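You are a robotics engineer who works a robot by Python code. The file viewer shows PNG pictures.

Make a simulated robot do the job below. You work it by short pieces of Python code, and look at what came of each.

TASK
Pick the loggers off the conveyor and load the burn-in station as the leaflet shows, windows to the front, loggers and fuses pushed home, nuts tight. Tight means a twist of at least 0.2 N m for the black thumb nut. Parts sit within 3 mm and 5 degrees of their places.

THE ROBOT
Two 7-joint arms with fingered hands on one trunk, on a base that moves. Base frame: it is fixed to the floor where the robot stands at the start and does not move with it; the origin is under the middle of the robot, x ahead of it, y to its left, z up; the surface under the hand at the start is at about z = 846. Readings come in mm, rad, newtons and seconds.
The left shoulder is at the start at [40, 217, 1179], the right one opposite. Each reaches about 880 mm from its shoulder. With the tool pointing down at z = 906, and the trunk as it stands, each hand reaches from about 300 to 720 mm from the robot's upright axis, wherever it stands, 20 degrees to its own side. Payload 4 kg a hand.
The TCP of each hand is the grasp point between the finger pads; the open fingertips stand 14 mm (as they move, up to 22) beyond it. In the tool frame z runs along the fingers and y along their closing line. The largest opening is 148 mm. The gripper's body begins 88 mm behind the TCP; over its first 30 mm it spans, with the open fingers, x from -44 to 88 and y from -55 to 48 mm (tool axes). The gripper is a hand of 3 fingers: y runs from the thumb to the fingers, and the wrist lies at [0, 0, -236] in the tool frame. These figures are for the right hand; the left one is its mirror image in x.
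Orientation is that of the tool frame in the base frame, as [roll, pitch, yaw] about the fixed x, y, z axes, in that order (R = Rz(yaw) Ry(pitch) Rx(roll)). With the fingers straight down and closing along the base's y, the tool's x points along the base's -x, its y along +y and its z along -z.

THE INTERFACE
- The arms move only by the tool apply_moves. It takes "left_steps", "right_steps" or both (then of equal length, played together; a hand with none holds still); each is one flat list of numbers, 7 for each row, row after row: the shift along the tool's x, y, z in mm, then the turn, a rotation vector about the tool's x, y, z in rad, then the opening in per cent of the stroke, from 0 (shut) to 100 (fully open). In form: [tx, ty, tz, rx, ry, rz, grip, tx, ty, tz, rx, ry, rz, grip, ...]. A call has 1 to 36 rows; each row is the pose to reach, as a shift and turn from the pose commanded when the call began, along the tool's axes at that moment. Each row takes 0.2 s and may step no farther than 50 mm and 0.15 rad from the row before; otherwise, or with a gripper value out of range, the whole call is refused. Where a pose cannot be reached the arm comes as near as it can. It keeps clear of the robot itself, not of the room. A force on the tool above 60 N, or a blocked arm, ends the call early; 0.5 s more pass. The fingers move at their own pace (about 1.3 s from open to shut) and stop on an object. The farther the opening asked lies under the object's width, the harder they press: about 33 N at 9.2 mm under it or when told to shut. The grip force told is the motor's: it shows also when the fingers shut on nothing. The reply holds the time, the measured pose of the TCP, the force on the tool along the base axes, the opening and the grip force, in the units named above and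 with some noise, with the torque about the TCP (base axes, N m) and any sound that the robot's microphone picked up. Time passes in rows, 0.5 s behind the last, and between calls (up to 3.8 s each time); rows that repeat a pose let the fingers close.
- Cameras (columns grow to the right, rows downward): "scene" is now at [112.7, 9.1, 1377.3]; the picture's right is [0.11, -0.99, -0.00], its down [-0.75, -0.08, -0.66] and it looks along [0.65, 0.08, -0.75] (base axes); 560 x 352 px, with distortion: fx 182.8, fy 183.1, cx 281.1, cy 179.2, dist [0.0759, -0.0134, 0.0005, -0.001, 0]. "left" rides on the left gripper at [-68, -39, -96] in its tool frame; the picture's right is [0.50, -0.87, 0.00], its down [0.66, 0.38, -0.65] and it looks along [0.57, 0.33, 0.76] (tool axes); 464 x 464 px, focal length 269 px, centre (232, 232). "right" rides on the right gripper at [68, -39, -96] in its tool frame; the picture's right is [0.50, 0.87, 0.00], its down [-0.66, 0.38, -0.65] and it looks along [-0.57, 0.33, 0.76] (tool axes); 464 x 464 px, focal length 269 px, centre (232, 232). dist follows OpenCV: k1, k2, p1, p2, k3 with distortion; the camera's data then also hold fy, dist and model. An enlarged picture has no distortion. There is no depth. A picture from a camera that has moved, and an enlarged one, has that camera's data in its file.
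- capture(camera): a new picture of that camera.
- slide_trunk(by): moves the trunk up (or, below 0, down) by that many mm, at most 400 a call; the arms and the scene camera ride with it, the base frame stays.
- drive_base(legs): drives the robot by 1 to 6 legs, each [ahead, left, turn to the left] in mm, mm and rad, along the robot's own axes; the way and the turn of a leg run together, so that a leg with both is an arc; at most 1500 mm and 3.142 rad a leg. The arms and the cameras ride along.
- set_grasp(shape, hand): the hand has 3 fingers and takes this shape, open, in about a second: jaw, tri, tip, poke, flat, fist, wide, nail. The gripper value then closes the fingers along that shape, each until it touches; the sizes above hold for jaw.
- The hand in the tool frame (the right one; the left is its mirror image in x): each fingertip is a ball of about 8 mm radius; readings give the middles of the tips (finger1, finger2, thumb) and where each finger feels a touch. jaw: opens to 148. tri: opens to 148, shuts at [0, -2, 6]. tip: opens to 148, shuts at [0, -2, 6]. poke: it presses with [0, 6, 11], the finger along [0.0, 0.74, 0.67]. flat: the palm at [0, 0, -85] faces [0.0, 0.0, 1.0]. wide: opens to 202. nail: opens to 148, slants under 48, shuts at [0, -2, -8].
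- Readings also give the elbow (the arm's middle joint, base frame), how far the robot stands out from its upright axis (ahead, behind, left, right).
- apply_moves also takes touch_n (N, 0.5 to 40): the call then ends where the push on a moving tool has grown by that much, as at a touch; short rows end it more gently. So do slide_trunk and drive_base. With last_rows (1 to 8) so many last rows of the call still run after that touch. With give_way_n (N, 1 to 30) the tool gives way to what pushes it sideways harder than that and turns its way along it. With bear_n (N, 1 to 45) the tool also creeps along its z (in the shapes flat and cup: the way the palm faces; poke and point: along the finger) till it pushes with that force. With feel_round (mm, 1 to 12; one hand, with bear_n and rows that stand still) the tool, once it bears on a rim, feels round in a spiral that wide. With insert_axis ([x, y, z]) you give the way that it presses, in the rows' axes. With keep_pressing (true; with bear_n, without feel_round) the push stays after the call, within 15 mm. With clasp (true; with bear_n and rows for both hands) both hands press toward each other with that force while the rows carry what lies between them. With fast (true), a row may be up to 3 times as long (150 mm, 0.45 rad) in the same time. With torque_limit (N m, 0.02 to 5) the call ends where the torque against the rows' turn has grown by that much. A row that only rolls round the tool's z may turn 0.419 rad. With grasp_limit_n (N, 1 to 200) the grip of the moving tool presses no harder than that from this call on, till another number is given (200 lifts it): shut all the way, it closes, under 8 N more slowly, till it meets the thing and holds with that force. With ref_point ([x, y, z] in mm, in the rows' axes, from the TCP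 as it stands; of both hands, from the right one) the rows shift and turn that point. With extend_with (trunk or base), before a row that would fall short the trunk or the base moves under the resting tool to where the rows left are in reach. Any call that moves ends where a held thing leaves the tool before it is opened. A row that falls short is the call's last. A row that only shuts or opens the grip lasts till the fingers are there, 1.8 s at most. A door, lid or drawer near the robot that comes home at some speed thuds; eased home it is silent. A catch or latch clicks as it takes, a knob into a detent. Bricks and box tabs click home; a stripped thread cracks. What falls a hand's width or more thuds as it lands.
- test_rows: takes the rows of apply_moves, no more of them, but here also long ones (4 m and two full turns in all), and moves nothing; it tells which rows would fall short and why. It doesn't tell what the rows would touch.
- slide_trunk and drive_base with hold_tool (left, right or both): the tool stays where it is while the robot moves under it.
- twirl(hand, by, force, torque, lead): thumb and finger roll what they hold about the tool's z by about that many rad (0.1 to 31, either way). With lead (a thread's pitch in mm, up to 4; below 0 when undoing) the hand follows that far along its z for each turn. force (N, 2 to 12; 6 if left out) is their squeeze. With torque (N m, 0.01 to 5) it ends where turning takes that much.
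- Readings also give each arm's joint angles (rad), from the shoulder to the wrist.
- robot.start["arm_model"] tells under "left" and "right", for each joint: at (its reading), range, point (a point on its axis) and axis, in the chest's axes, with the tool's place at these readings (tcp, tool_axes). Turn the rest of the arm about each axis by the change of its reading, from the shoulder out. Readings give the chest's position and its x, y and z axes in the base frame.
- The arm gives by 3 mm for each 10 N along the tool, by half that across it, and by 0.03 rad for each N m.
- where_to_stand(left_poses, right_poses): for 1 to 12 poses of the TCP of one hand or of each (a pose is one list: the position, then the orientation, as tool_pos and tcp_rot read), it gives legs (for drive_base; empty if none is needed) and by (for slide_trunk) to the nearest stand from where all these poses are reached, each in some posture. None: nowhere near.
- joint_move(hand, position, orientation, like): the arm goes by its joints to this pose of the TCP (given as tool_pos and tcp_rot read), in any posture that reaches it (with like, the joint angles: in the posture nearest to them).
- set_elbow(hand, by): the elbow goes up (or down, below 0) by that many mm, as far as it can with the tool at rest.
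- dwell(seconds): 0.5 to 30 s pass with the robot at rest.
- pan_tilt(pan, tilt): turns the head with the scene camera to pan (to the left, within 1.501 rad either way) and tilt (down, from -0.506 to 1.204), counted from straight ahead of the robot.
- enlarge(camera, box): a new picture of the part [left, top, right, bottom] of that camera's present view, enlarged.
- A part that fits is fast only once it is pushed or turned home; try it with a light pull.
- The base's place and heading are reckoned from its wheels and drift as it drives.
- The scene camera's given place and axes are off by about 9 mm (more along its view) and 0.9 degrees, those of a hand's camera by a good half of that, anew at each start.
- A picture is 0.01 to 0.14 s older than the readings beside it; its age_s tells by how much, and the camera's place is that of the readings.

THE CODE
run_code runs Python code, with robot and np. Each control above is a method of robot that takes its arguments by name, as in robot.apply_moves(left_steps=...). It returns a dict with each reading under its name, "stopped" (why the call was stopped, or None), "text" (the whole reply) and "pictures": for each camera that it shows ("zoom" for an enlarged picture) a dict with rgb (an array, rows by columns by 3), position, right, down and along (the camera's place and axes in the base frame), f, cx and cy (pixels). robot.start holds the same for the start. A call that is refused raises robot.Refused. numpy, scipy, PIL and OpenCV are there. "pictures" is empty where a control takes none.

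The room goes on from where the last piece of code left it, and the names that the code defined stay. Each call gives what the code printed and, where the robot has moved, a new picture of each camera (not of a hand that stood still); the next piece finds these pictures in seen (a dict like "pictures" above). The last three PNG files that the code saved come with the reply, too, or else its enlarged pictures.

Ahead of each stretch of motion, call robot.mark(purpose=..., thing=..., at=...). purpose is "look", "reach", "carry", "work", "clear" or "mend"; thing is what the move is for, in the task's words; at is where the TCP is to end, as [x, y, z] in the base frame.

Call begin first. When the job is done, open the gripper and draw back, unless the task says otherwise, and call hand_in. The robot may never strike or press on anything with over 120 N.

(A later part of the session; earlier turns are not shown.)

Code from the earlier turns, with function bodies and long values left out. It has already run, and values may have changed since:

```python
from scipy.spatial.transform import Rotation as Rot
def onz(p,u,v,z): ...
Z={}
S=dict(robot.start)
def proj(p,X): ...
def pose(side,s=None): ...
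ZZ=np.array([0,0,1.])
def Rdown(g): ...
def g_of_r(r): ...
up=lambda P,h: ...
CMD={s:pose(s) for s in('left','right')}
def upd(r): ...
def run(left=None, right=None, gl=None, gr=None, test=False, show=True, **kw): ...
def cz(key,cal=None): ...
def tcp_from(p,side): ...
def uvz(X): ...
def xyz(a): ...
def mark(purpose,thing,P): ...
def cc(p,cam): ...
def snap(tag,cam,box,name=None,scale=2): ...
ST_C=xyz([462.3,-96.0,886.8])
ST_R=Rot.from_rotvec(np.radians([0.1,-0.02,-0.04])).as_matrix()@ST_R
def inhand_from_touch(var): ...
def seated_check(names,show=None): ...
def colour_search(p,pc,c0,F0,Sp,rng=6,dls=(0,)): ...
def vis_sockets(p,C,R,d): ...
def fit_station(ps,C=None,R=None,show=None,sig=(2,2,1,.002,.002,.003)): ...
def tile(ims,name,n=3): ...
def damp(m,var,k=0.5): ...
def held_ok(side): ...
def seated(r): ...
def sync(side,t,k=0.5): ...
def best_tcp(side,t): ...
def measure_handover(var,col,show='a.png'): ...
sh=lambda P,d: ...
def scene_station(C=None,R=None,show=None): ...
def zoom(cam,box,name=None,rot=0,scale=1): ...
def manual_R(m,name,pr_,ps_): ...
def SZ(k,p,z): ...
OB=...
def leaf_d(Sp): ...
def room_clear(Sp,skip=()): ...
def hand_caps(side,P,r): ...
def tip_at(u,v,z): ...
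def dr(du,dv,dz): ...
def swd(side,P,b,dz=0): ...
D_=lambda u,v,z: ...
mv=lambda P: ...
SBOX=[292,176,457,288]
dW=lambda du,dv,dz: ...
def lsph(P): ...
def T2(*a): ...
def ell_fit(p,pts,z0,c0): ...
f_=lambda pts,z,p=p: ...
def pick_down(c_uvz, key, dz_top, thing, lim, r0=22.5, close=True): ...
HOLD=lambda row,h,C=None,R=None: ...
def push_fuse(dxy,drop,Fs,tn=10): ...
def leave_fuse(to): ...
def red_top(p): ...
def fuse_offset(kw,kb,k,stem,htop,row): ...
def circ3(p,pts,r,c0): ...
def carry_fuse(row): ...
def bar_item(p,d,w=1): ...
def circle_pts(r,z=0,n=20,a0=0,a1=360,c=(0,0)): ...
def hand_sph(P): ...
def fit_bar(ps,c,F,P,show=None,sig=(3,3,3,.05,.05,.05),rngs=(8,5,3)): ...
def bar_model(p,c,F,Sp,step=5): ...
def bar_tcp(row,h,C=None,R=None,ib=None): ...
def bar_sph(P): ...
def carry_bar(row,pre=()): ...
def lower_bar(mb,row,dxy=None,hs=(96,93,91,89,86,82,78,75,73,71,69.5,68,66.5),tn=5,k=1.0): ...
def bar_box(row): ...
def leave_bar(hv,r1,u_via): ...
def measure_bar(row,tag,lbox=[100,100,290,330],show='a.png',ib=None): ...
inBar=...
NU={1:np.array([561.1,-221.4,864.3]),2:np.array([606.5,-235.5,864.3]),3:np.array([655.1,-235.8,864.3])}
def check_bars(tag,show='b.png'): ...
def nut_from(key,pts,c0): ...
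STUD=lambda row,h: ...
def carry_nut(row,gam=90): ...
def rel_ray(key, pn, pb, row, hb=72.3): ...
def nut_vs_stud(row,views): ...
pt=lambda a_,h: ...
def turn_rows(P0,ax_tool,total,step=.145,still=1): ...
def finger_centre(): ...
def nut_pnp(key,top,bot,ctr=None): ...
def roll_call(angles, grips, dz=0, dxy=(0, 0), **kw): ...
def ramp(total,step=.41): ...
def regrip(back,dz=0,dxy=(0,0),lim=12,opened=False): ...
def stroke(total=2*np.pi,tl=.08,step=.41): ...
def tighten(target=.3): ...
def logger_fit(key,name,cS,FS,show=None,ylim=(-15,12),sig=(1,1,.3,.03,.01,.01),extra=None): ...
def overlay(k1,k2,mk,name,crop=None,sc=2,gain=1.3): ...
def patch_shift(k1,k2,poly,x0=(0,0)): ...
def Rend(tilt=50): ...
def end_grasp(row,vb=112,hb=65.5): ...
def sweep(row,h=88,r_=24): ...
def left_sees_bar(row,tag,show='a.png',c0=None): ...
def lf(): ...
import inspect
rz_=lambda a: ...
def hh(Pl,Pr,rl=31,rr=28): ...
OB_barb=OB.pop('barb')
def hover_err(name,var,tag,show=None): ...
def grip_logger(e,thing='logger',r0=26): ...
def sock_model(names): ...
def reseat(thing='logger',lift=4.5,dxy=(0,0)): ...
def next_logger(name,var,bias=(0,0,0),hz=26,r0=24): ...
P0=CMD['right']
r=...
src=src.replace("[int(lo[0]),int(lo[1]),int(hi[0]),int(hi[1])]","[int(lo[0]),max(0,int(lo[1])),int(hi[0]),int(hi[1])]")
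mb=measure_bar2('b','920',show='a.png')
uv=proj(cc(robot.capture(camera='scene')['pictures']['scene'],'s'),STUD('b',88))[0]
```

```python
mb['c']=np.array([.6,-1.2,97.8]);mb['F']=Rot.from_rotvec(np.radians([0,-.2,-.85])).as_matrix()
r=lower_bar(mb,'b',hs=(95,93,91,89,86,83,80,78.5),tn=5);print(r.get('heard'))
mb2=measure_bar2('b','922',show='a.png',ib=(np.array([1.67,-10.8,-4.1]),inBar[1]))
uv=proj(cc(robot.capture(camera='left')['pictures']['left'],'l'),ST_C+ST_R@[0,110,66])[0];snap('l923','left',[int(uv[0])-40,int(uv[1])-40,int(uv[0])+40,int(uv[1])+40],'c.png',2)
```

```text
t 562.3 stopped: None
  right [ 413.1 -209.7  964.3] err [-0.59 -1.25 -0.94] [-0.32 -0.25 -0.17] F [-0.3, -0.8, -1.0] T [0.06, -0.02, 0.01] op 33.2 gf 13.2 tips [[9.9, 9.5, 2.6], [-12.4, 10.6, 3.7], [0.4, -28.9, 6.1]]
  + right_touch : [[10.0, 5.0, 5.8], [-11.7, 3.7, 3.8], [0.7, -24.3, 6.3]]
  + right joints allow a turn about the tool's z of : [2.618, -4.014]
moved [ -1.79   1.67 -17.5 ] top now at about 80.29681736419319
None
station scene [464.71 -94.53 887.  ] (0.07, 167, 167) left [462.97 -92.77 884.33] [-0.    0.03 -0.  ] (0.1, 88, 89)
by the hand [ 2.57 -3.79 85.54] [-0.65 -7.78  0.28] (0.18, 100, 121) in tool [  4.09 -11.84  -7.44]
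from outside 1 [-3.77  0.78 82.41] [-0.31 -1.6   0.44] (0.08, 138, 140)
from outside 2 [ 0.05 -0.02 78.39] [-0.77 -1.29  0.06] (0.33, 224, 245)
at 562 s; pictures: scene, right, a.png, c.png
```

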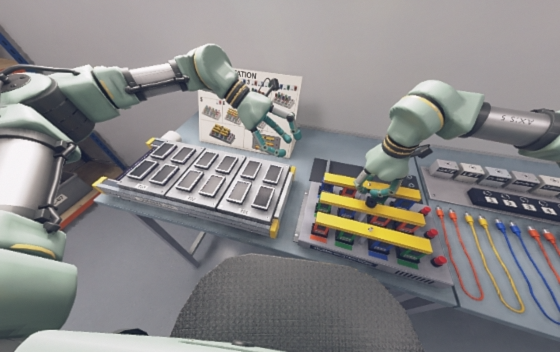

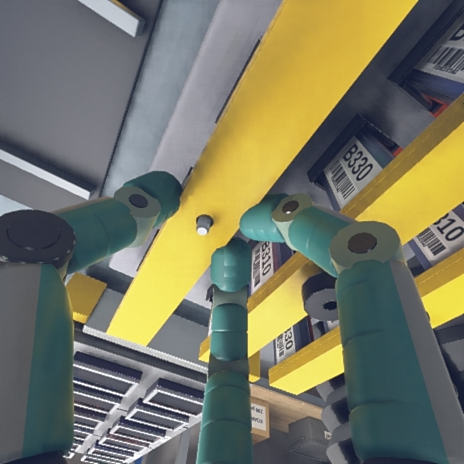

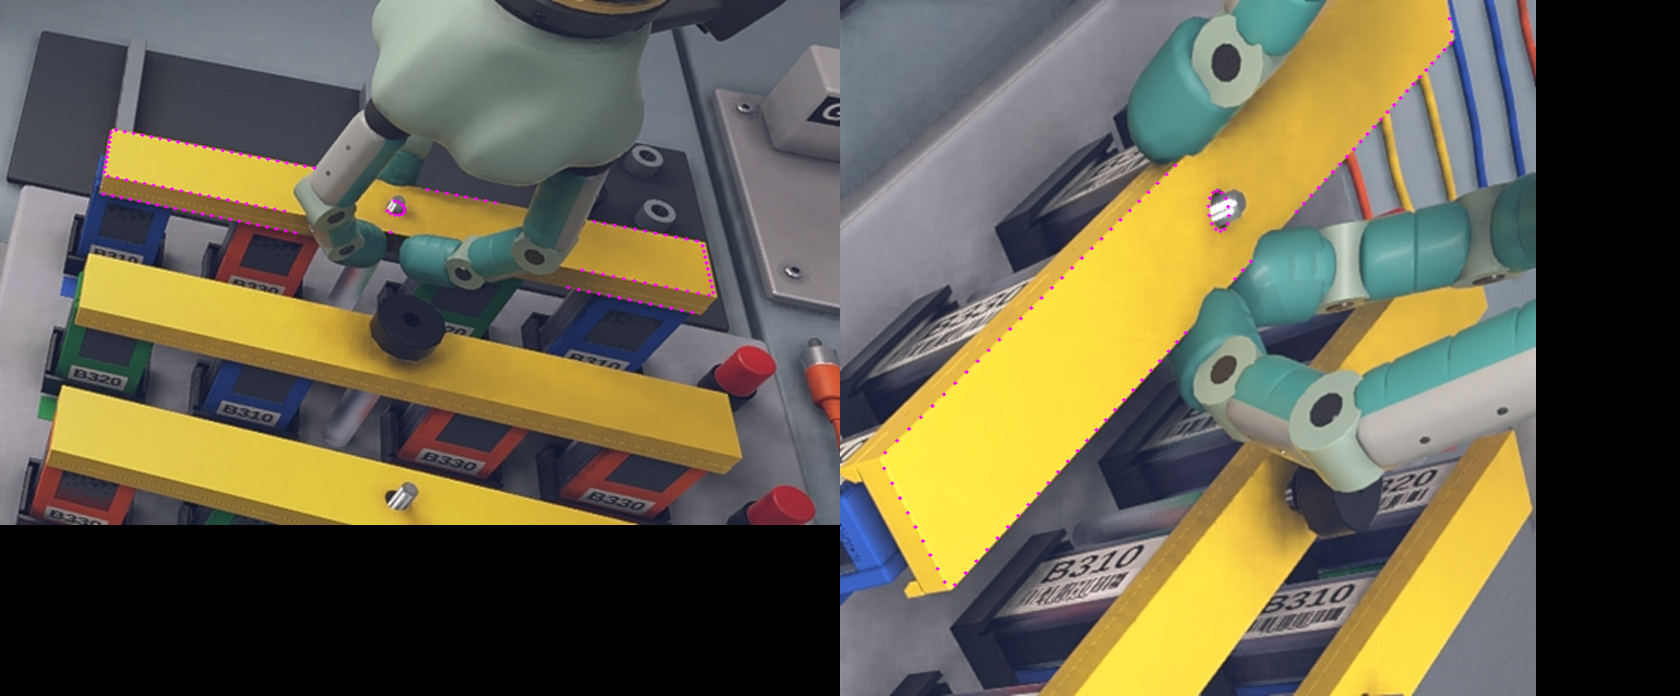

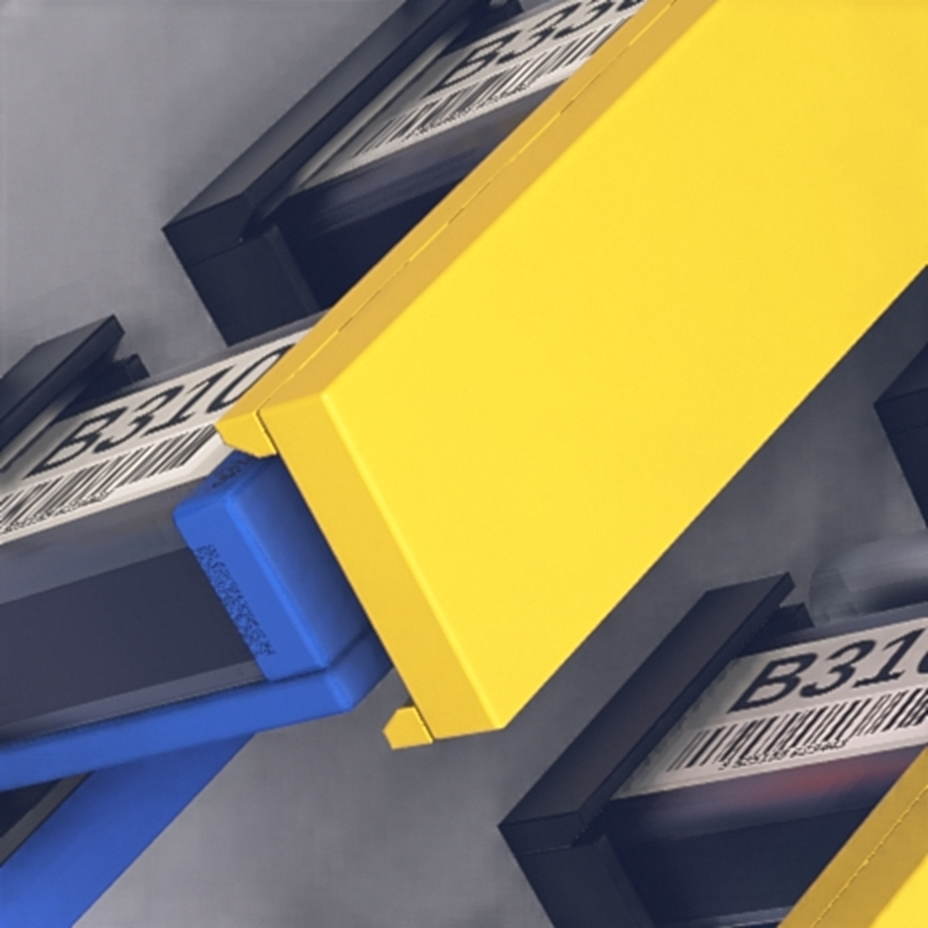

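```python
mb2['c']=np.array([0,0,79.3]);mb2['F']=Rot.from_rotvec(np.radians([-.45,-1.,.15])).as_matrix()
r=lower_bar(mb2,'b',hs=(77.5,76,74.5,73,71.5,70,68.5),tn=4);print(r.get('heard'))
uv=proj(cc(robot.capture(camera='left')['pictures']['left'],'l'),ST_C+ST_R@[0,110,66])[0];snap('l924','left',[int(uv[0])-40,int(uv[1])-40,int(uv[0])+40,int(uv[1])+40],'c.png',2)
check_bars('924','b.png')
```

```text
t 564.3 stopped: stopped in row 7 (right hand): the force on the tool changed by as much as was asked; the commanded pose now lies on the row's line, as far along as the tool got
  right [ 412.4 -210.1  957.6] err [-1.27 -1.72  3.01] [-0.16 -0.08 -0.19] F [0.1, 0.4, 1.3] T [-0.01, 0.04, -0.01] op 33.9 gf 13.3 tips [[9.9, 9.5, 2.6], [-11.8, 9.8, 2.3], [0.2, -29.6, 6.7]]
  + right_touch : [[9.8, 4.2, 5.8], [-12.4, 3.6, 4.4], [0.6, -25.8, 6.2]]
  + right joints allow a turn about the tool's z of : [2.618, -4.014]
  + stopped in row 7 (right hand) : the force on the tool changed by as much as was asked; the commanded pose now lies on the row's line, as far along as the tool got
moved [-0.57 -0.58 -6.7 ] top now at about 72.60095346781512
None
b [-4.17  1.2  76.64] [ 0.37 -0.34  0.45] (0.11, 139, 165)
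m [-4.45  1.09 76.88] [0.55 0.13 0.35] (0.08, 161, 165)
f [-2.16  2.57 77.48] [0.84 0.09 0.33] (0.05, 165, 165)
at 564 s; pictures: scene, right, c.png
```

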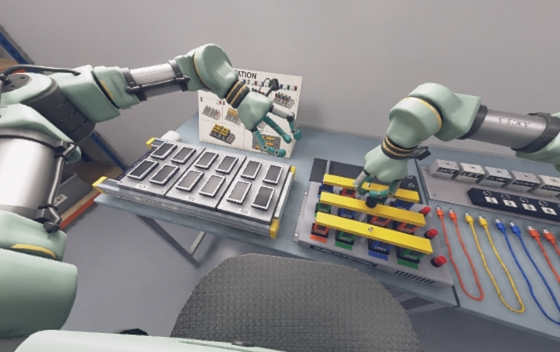

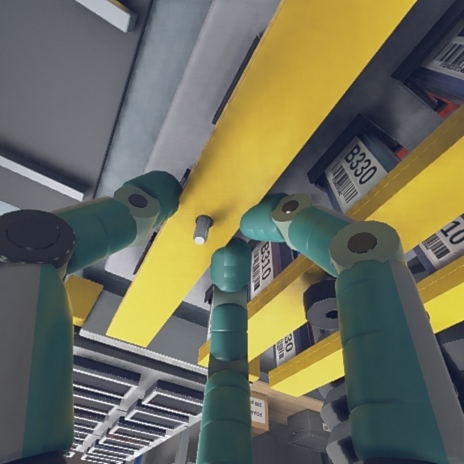

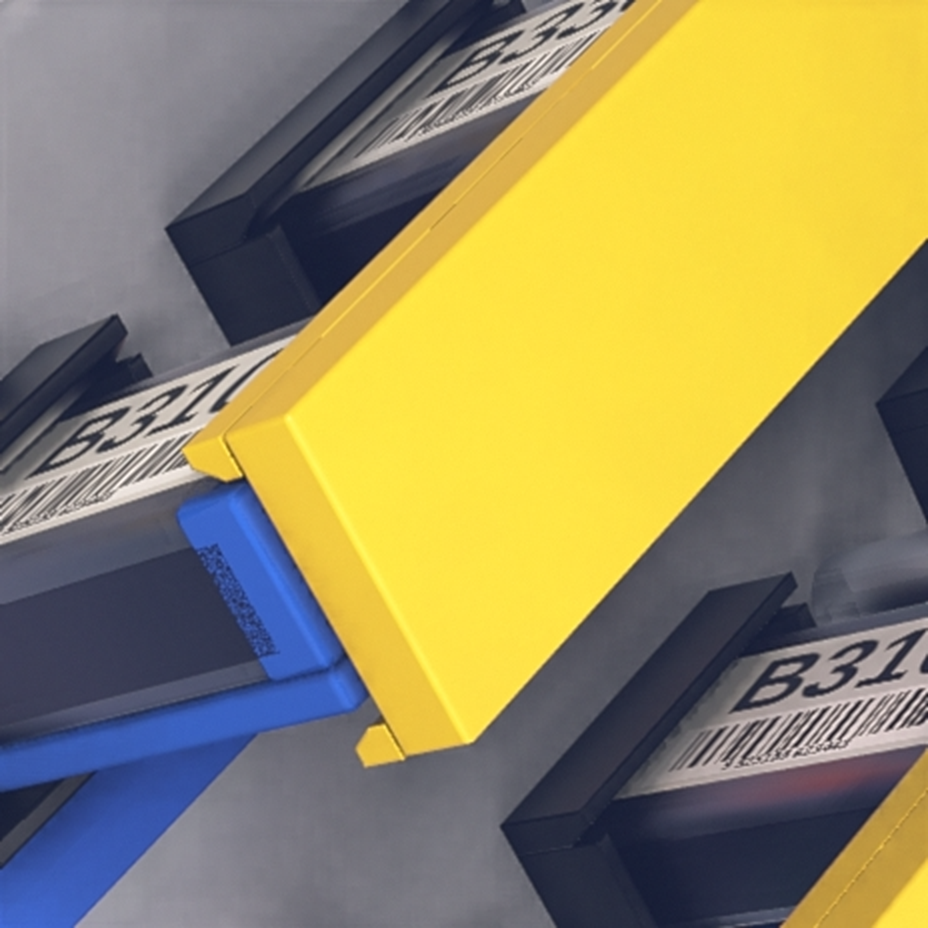

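```python
OB['barb']=OB_barb
print(NU)
cn=xyz(NU[2]) if NU[2][0]>590 and abs(NU[2][1]+235)<3 else np.array(NU[2])
hv=(cn+[0,0,26],Rdown(30))
Rp=leave_bar(hv,33.2,545)
gr=[g_of_r(33.2)]*7+[g_of_r(27)]
rt=run(None,Rp+[up(hv,-24)],None,20,test=True);print(uvz(hv[0]))
```

```text
{1: array([ 561.1, -221.4,  864.3]), 2: array([ 606.5, -235.5,  864.3]), 3: array([ 655.1, -235.8,  864.3])}
15 [('barb', 6), ('barb', 23), ('loggers', 14), ('barb', 21), ('barb', 21), ('barb', 22), ('barb', 31), ('barb', 47), ('barb', 56), ('table', 62), ('table', 39), ('table', 30)]
every row is in reach
[ 606.5 -235.5  890.3]
at 564 s; pictures: scene
```

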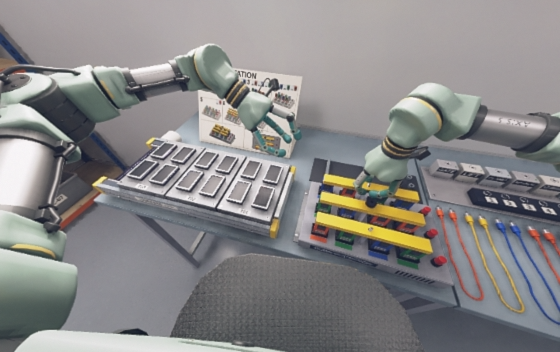

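```python
mark('reach','black thumb nut',hv)
r=run(None,Rp,None,gr);print(r.get('heard'))
snap('r925','right',[132,112,332,312],'b.png',2)
uv=proj(cc(robot.capture(camera='left')['pictures']['left'],'l'),ST_C+ST_R@[0,110,66])[0];snap('l925','left',[int(uv[0])-40,int(uv[1])-40,int(uv[0])+40,int(uv[1])+40],'c.png',2)
check_bars('925');snap('s925b','scene',SBOX,'a.png',2)
```

```text
t 568.6 stopped: None
  right [ 525.  -382.9  892. ] err [0.12 1.55 1.7 ] [ 0.01 -0.19 -0.  ] F [-0.5, -0.4, -0.4] T [0.01, 0.0, 0.0] op 36.9 gf 0.0 tips [[23.5, 14.2, 5.3], [-22.7, 14.0, 5.9], [-1.1, -27.2, 5.6]]
  + right joints allow a turn about the tool's z of : [2.443, -3.84]
None
b [-4.23  1.13 77.01] [ 0.45 -0.15  0.54] (0.07, 164, 165)
m [-4.45  1.08 76.92] [0.53 0.02 0.34] (0.07, 161, 165)
f [-2.16  2.58 77.48] [0.81 0.06 0.31] (0.06, 165, 165)
at 569 s; pictures: scene, right, b.png, c.png, a.png
```

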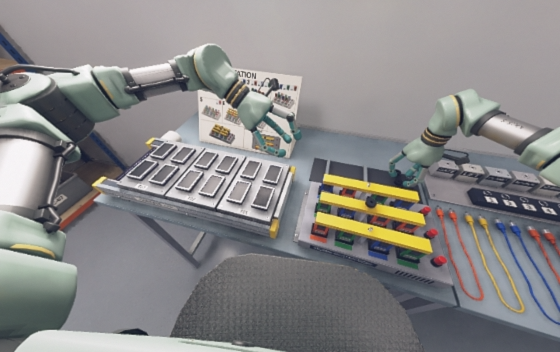

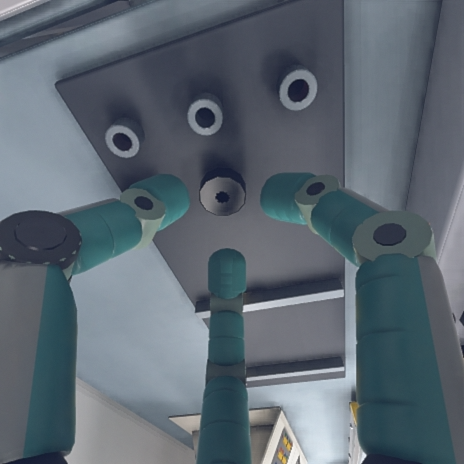

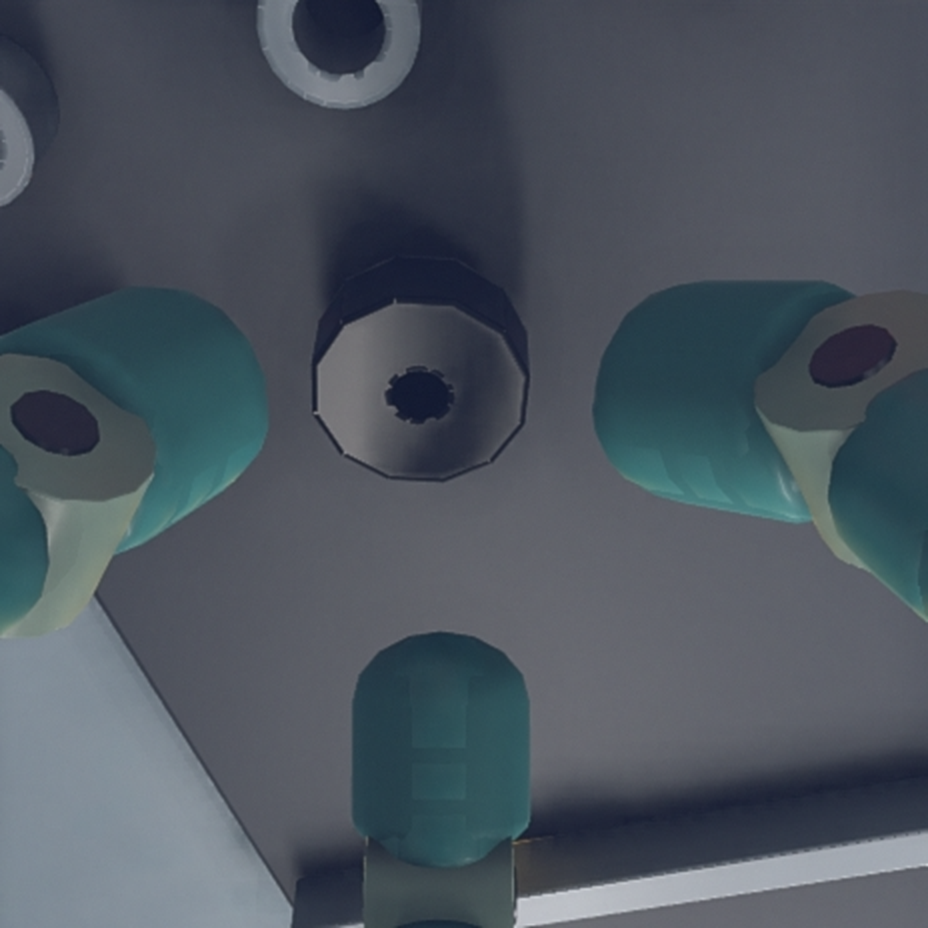

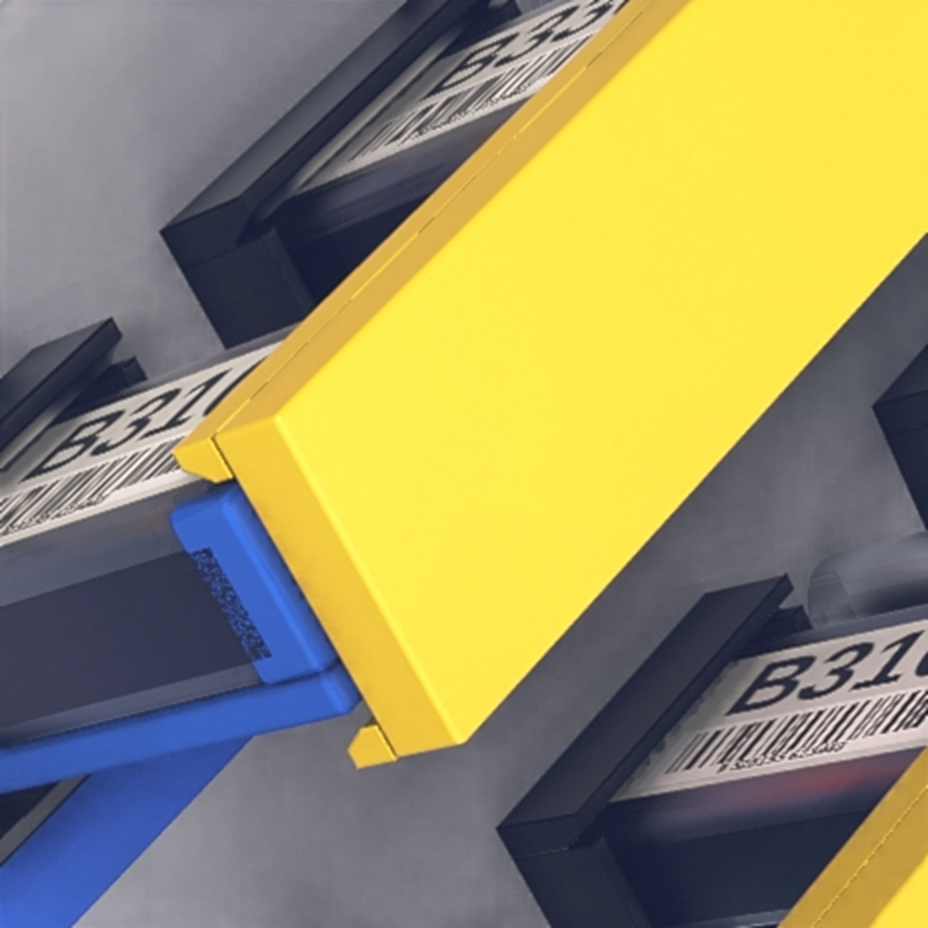

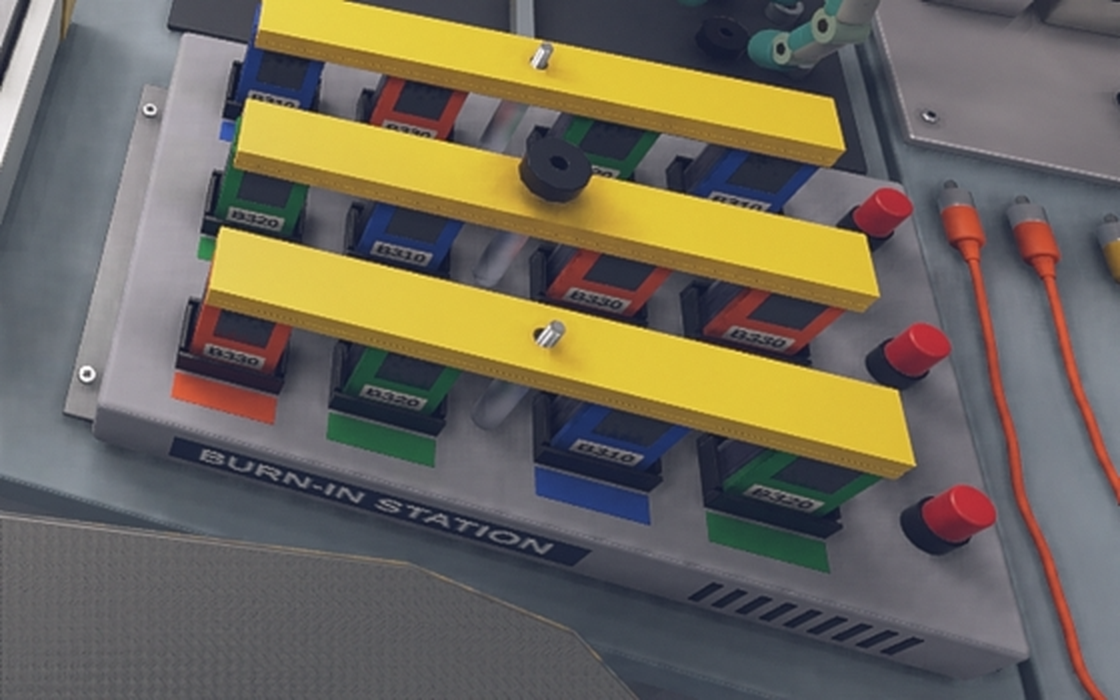

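```python
pts=[(395,301),(453,305),(503,333),(529,376),(525,423),(493,463),(443,482),(388,479),(342,455),(314,413),(313,365),(345,324)]
c,e_,az=nut_from('r925',pts,xyz(NU[2]));Pt=tcp_from(Z['r925'],'right');print(uvz(c),e_,az,'in tool',Pt[1].T@(c-Pt[0]))
c2=onz(cz('r925'),419.5/2,395.5/2,864.6);print(uvz(c2),Pt[1].T@(c2-Pt[0]))
```

```text
[ 608.73 -231.71  861.83] 0.17 -3.681336042651734 in tool [-3.31 -0.12 29.25]
[ 608.23 -233.77  864.6 ] [-1.51 -1.22 26.48]
at 569 s; pictures: none, as the robot has not moved
```

```python
def grip_nut(dt,dz,lim=12,r0=27):
    P0=CMD['right'];d=P0[1]@np.r_[dt,0];Pg=(P0[0]+d-dz*ZZ,P0[1]);mark('reach','black thumb nut',Pg)
    Rp=[(P0[0]+d-dz*.38*ZZ,P0[1]),(P0[0]+d-dz*.82*ZZ,P0[1]),Pg,Pg,Pg]
    r=run(None,Rp,None,[g_of_r(r0)]*3+[0,0],grasp_limit_n=lim);print(r.get('heard'));return r
r=grip_nut([-1.6,-1.2],25.2)
snap('r926','right',[182,162,272,252],'b.png',2)
```

```text
t 571.0 stopped: None
  right [ 527.1 -383.5  866.6] err [0.23 1.19 1.5 ] [ 0.01 -0.32 -0.  ] F [0.7, 0.5, -0.1] T [-0.05, -0.02, 0.01] op 21.5 gf 12.1 tips [[16.1, 8.9, 4.9], [-16.0, 8.4, 4.9], [-0.1, -16.9, 5.1]]
  + left_mean force : [-0.37, 0.15, 0.19]
  + right_mean force : [-0.32, -0.15, 0.01]
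  + right_touch : [[12.5, 5.9, 5.8], [-9.5, 5.7, 5.0], [2.2, -11.5, 5.4]]
  + right joints allow a turn about the tool's z of : [2.443, -3.84]
None
at 571 s; pictures: scene, right, b.png
```

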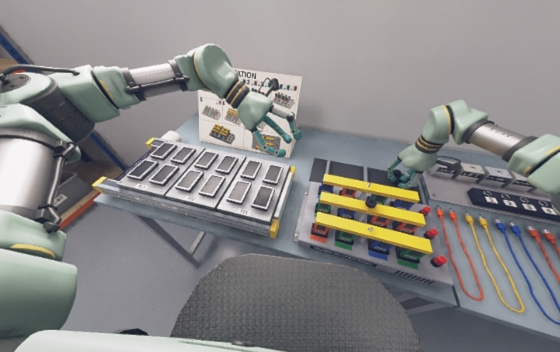

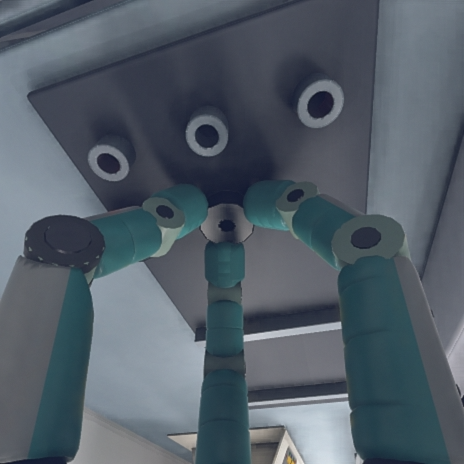

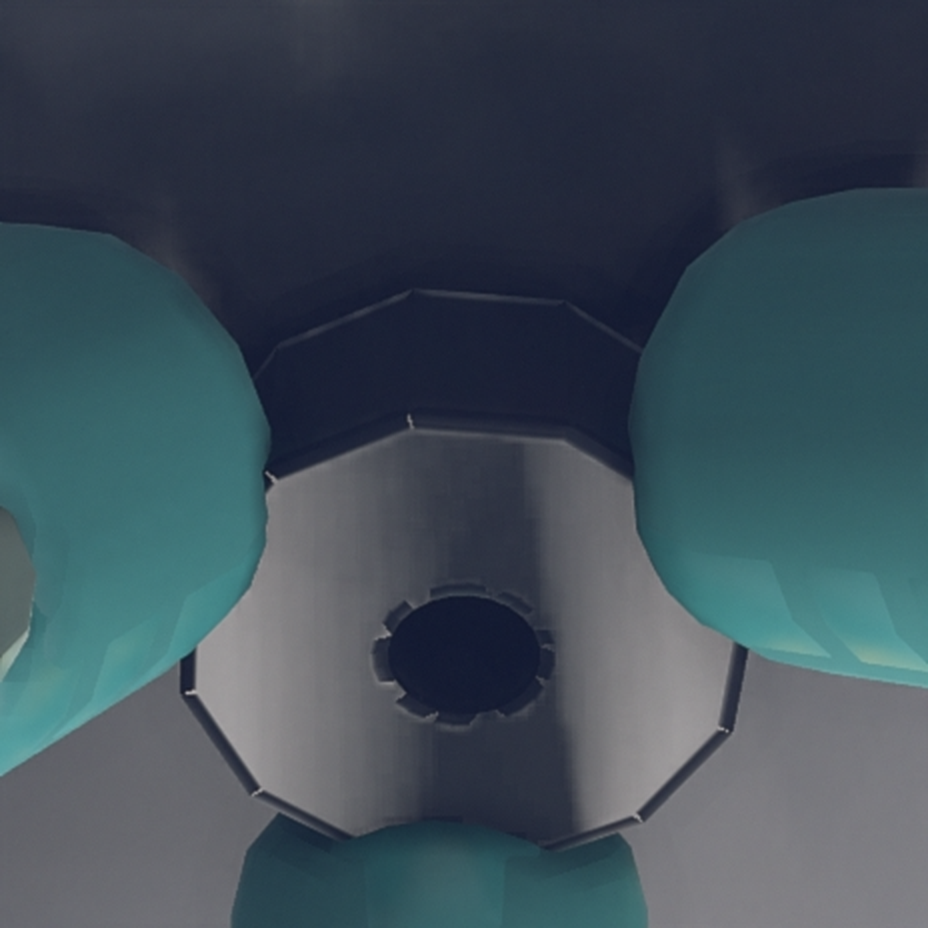

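```python
def nut_pics(row,tag):
    snap('r'+tag,'right',[182,162,272,252],'b.png',2)
    uv=proj(cc(robot.capture(camera='scene')['pictures']['scene'],'s'),STUD(row,88))[0];snap('s'+tag,'scene',[int(uv[0])-20,int(uv[1])-20,int(uv[0])+20,int(uv[1])+20],'a.png',2)
    uv=proj(cc(robot.capture(camera='left')['pictures']['left'],'l'),STUD(row,88))[0];x0,y0=int(np.clip(uv[0]-35,0,394)),int(np.clip(uv[1]-35,0,394));snap('l'+tag,'left',[x0,y0,x0+70,y0+70],'c.png',2)
r=carry_nut('b',gam=75.3);print(r and r.get('heard'),ST_R.T@(pose('right')[0]-STUD('b',0)))
nut_pics('b','927')
```

```text
13 [52, 56, 61, 70, 71, 81, 77, 62, 45, 32, 21, 14, 9]
every row is in reach
t 574.1 stopped: None
  right [ 422.6 -211.   992.4] err [ 0.49  1.06 -0.4 ] [-0.47 -0.21 -0.26] F [-0.3, 0.2, 0.7] T [0.0, 0.01, 0.01] op 21.6 gf 11.9 tips [[16.6, 8.5, 6.2], [-13.4, 7.5, 5.1], [-0.1, -16.9, 5.1]]
  + right_touch : [[12.1, 5.3, 5.2], [-8.6, 7.4, 4.9], [1.3, -12.1, 4.9]]
  + right joints allow a turn about the tool's z of : [2.793, -3.665]
None [  0.51   1.75 105.6 ]
at 574 s; pictures: scene, right, b.png, a.png, c.png
```

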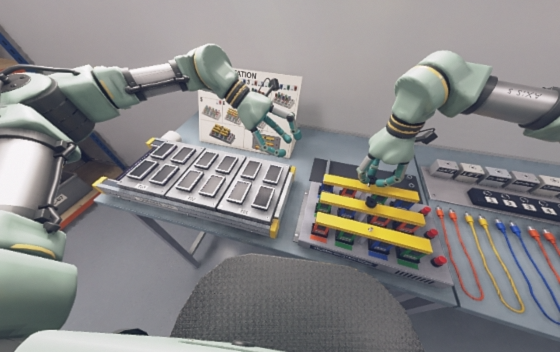

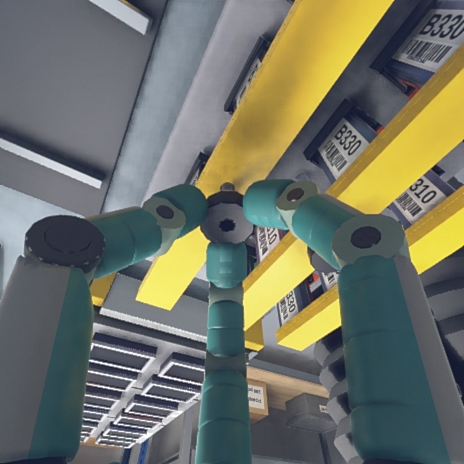

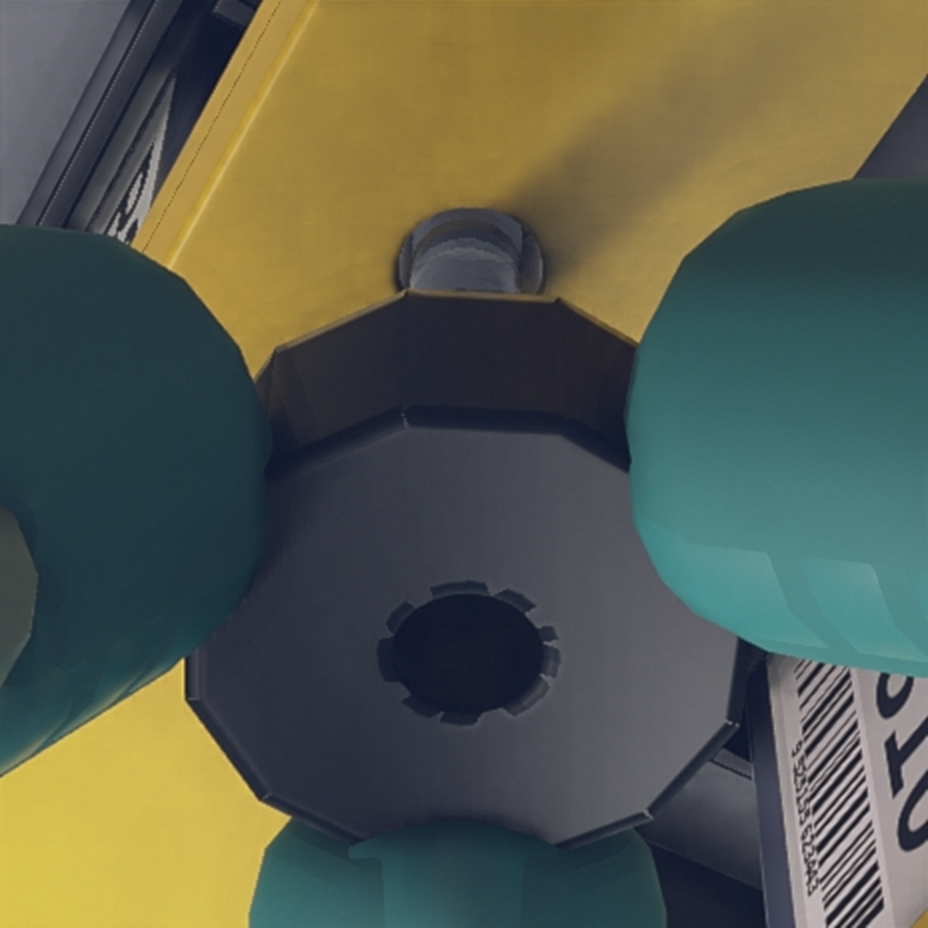

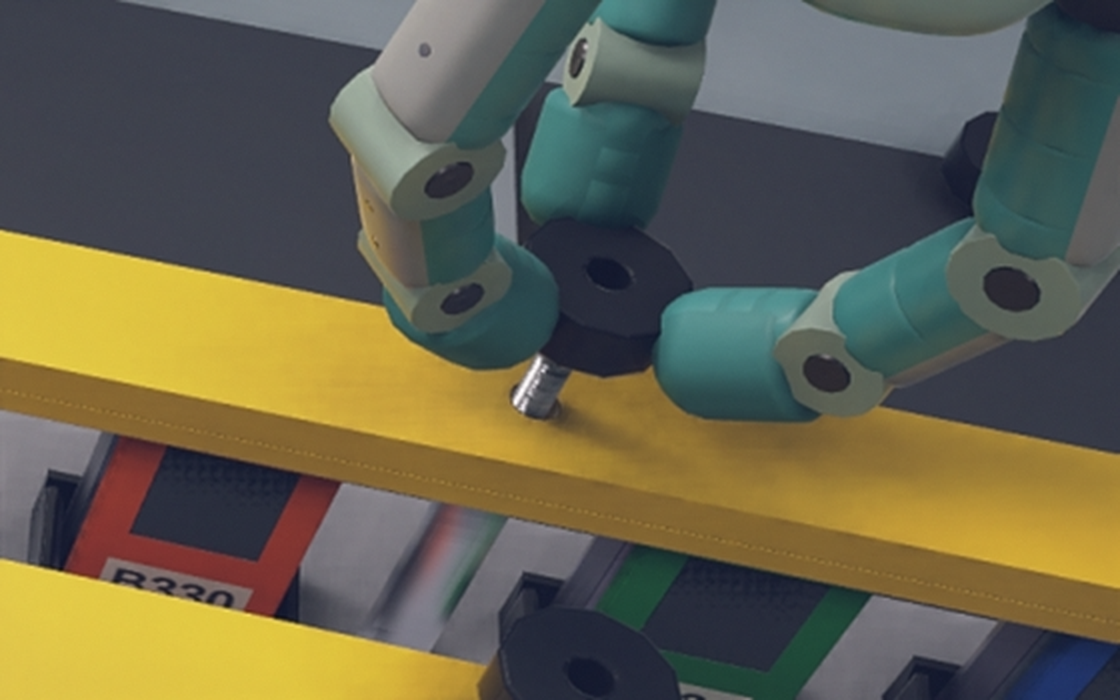

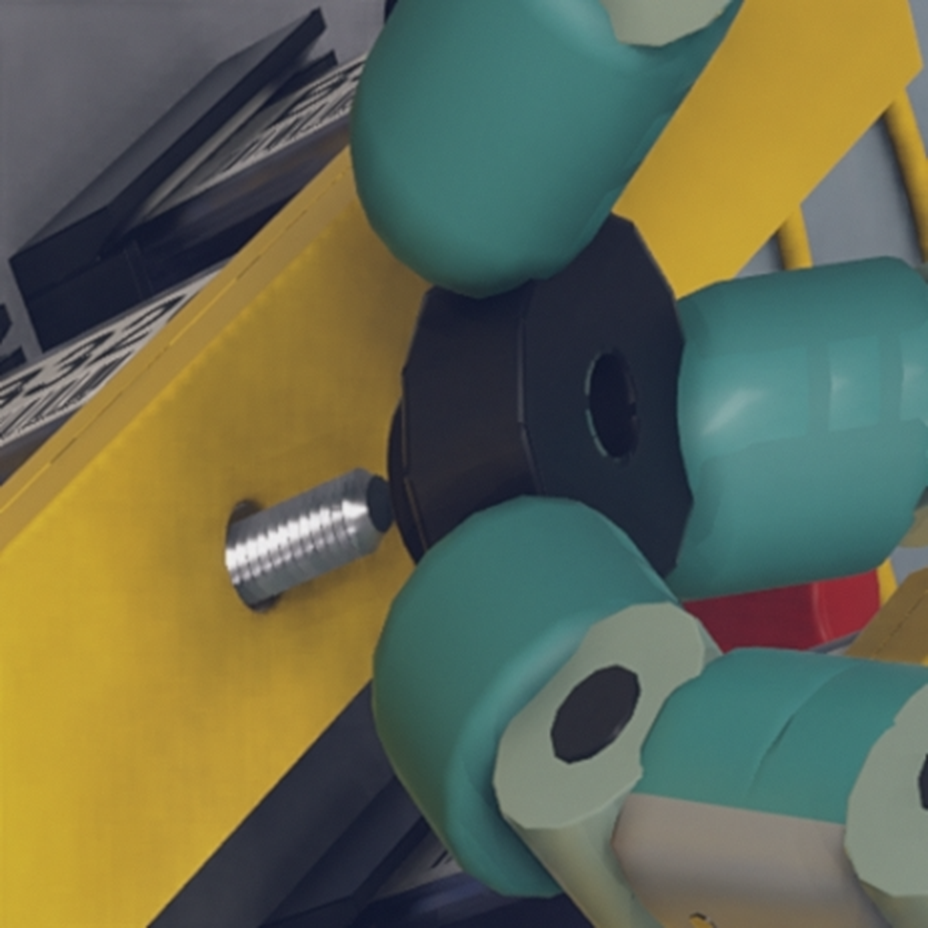

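```python
X=nut_vs_stud('b',[('r927',(468,652),(467,266)),('s927',(607,273),(534,399)),('l927',(611,405),(250,557))])
c,F=nut_pnp('r927',[(405,419),(562,426),(190,698),(264,800),(648,818),(734,725)],[(406,291),(556,298),(275,350)])
```

```text
shifts [[-0.9, -0.2, 0.0], [-2.2, -0.9, -1.3], [-1.2, -1.9, 3.3]]
[0, 1] [ -0.7    0.19 104.43] [0.06 0.06]
[0, 2] [ -0.46   0.03 104.69] [0.11 0.11]
[1, 2] [ -0.49  -0.02 104.42] [0.21 0.21]
[0, 1, 2] [ -0.56   0.08 104.53] [0.1  0.21 0.24]
pnp 1.9 in tool [0.86 0.76 1.43] axis leans [-0.53 -0.4 ] yaw 11.122465684999925
at 574 s; pictures: none, as the robot has not moved
```

```python
def put_nut(row,dxy,h0,ax):
    P0=CMD['right'];z0=pose('right')[0];Pc=(P0[0]+ST_R@np.r_[dxy,0],P0[1]);D=h0-91.4
    mark('carry','black thumb nut',up(Pc,-D))
    r=run(None,[up(Pc,-h) for h in np.r_[2.5,np.linspace(5,D,5),D+1]],None,0,touch_n=3,show=False)
    mv_=ST_R.T@(pose('right')[0]-z0);print('moved',mv_,'top at',h0+mv_[2],r.get('heard'),S['right_ft_force'])
    if r['stopped']: CMD['right']=(np.r_[Pc[0][:2],P0[0][2]+mv_[2]],P0[1])
    return r,h0+mv_[2]
def start_nut(row,ax,total=2.6):
    P0=CMD['right'];z0=pose('right')[0];Rp=turn_rows(P0,np.r_[ax,0],total);mark('work','black thumb nut',Rp[-1])
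    r=run(None,Rp,None,0,bear_n=3);dz=pose('right')[0][2]-z0[2];print('sank',dz,r.get('heard'),ST_R.T@(pose('right')[0]-STUD(row,0)))
    if not r['stopped']: CMD['right']=(Rp[-1][0]+dz*ZZ,Rp[-1][1])
    return r
NROW='b'
r,ht=put_nut('b',[.45,-.1],104.5,None)
if ht<93.5: r=start_nut('b',[.86,.76],2.65)
nut_pics('b','928')
```

```text
t 576.1 stopped: stopped in row 7 (right hand): the force on the tool changed by as much as was asked; the commanded pose now lies on the row's line, as far along as the tool got
  right [ 423.3 -211.8  980.7] err [0.78 0.48 2.  ] [-0.33 -0.13 -0.15] F [3.5, 1.3, -0.4] T [0.01, 0.0, 0.0] op 21.6 gf 11.9 tips [[15.8, 9.3, 5.7], [-13.4, 7.5, 5.1], [-0.1, -16.9, 5.1]]
  + right_touch : [[12.5, 5.8, 4.8], [-8.7, 7.0, 5.1], [1.1, -12.6, 4.3]]
  + right joints allow a turn about the tool's z of : [2.793, -3.84]
  + stopped in row 7 (right hand) : the force on the tool changed by as much as was asked; the commanded pose now lies on the row's line, as far along as the tool got
moved [  0.88  -0.62 -11.7 ] top at 92.80116992558096 None [3.5, 1.3, -0.4]
t 580.7 stopped: None
  right [ 422.7 -214.2  980. ] err [ 1.67 -0.27 -1.1 ] [-0.42 -0.2   0.07] F [2.3, -2.5, 4.1] T [0.0, -0.02, 0.01] op 22.1 gf 12.0 tips [[15.5, 10.4, 4.8], [-14.7, 8.7, 5.8], [0.1, -16.6, 5.7]]
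  + right_touch : [[12.2, 6.9, 5.2], [-8.7, 8.0, 6.0], [2.1, -10.9, 5.0]]
  + right joints allow a turn about the tool's z of : [0.175, -6.283]
sank -0.7000000000000455 None [ 1.42 -1.34 93.2 ]
at 581 s; pictures: scene, right, b.png, a.png, c.png
```

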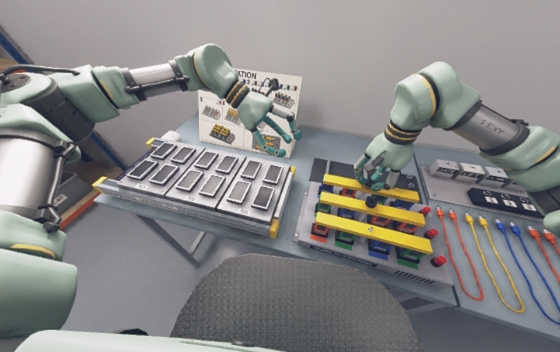

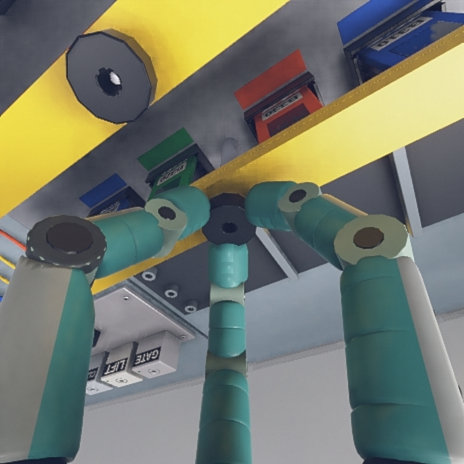

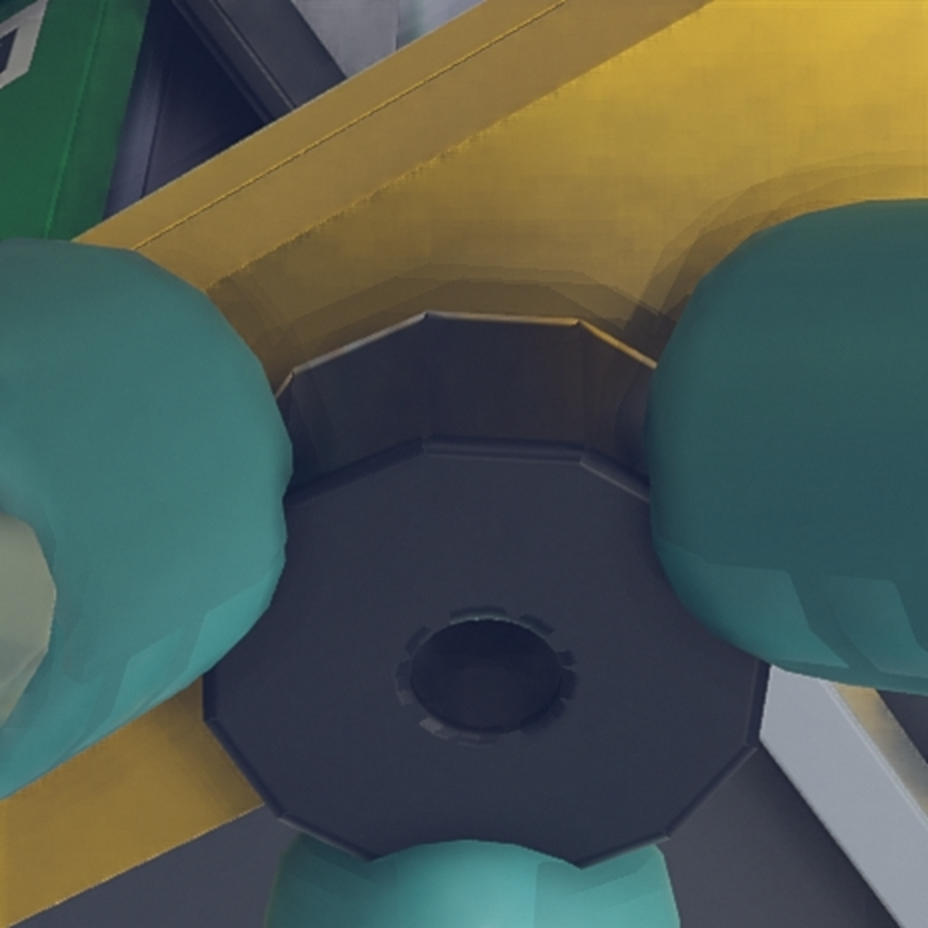

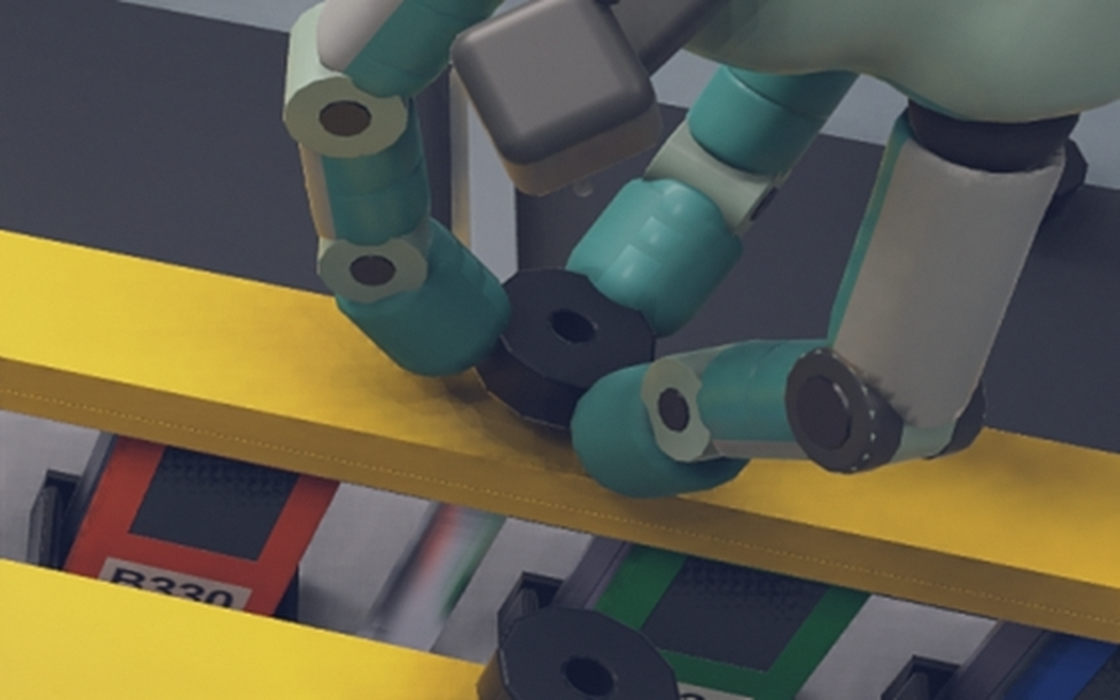

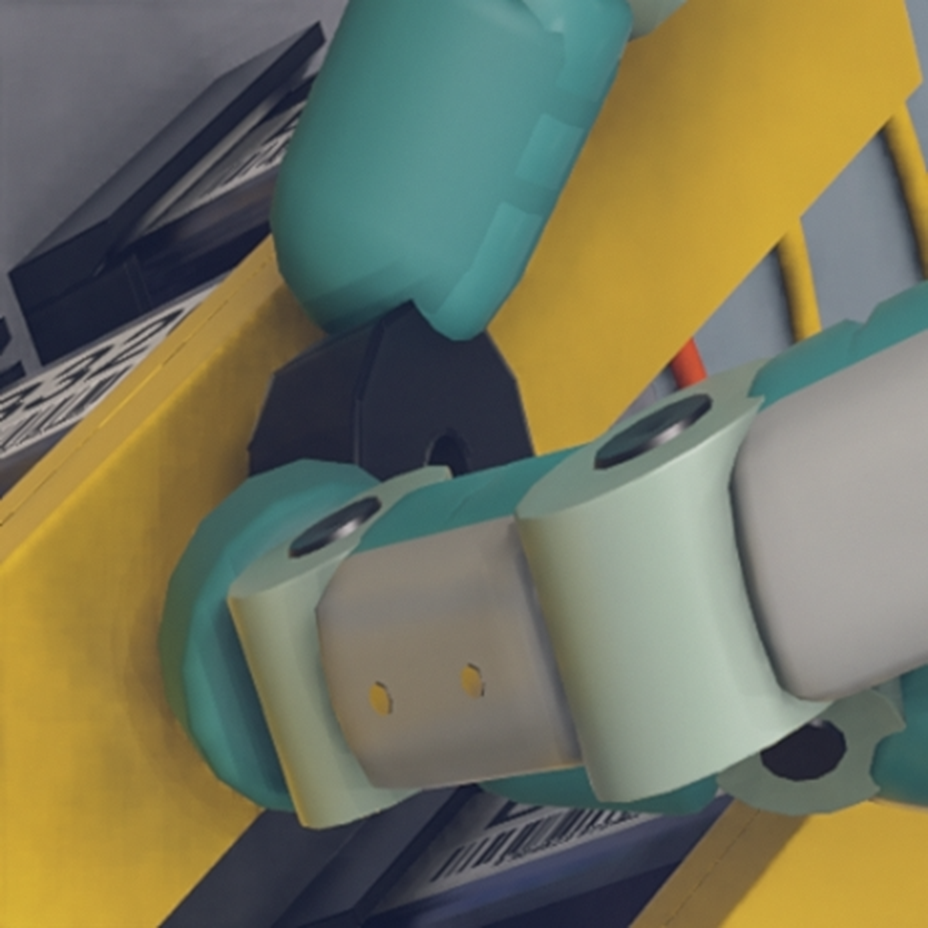

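```python
c,F=nut_pnp('r928',[(423,448),(583,457),(205,720),(281,819),(668,836),(757,741)],[(427,313),(579,321),(293,374)])
def nut_h(key,pn,pb,row):
    (o,d),sft=rel_ray(key,pn,pb,row);B=STUD(row,0);t=((B-o)[:2]@d[:2])/(d[:2]@d[:2]);X=o+d*t;return ST_R.T@(X-B)
print(nut_h('s928',(572,326),(534,399),'b'),nut_h('s927',(607,273),(534,399),'b'))
print(ST_R.T@(CMD['right'][0]-STUD('b',0)))
```

```text
pnp 1.9 in tool [0.87 1.77 0.38] axis leans [1.16 0.12] yaw 9.780836114594921
[ 0.11  0.46 90.54] [ -0.12  -0.09 103.81]
[-0.27 -1.5  93.6 ]
at 581 s; pictures: none, as the robot has not moved
```

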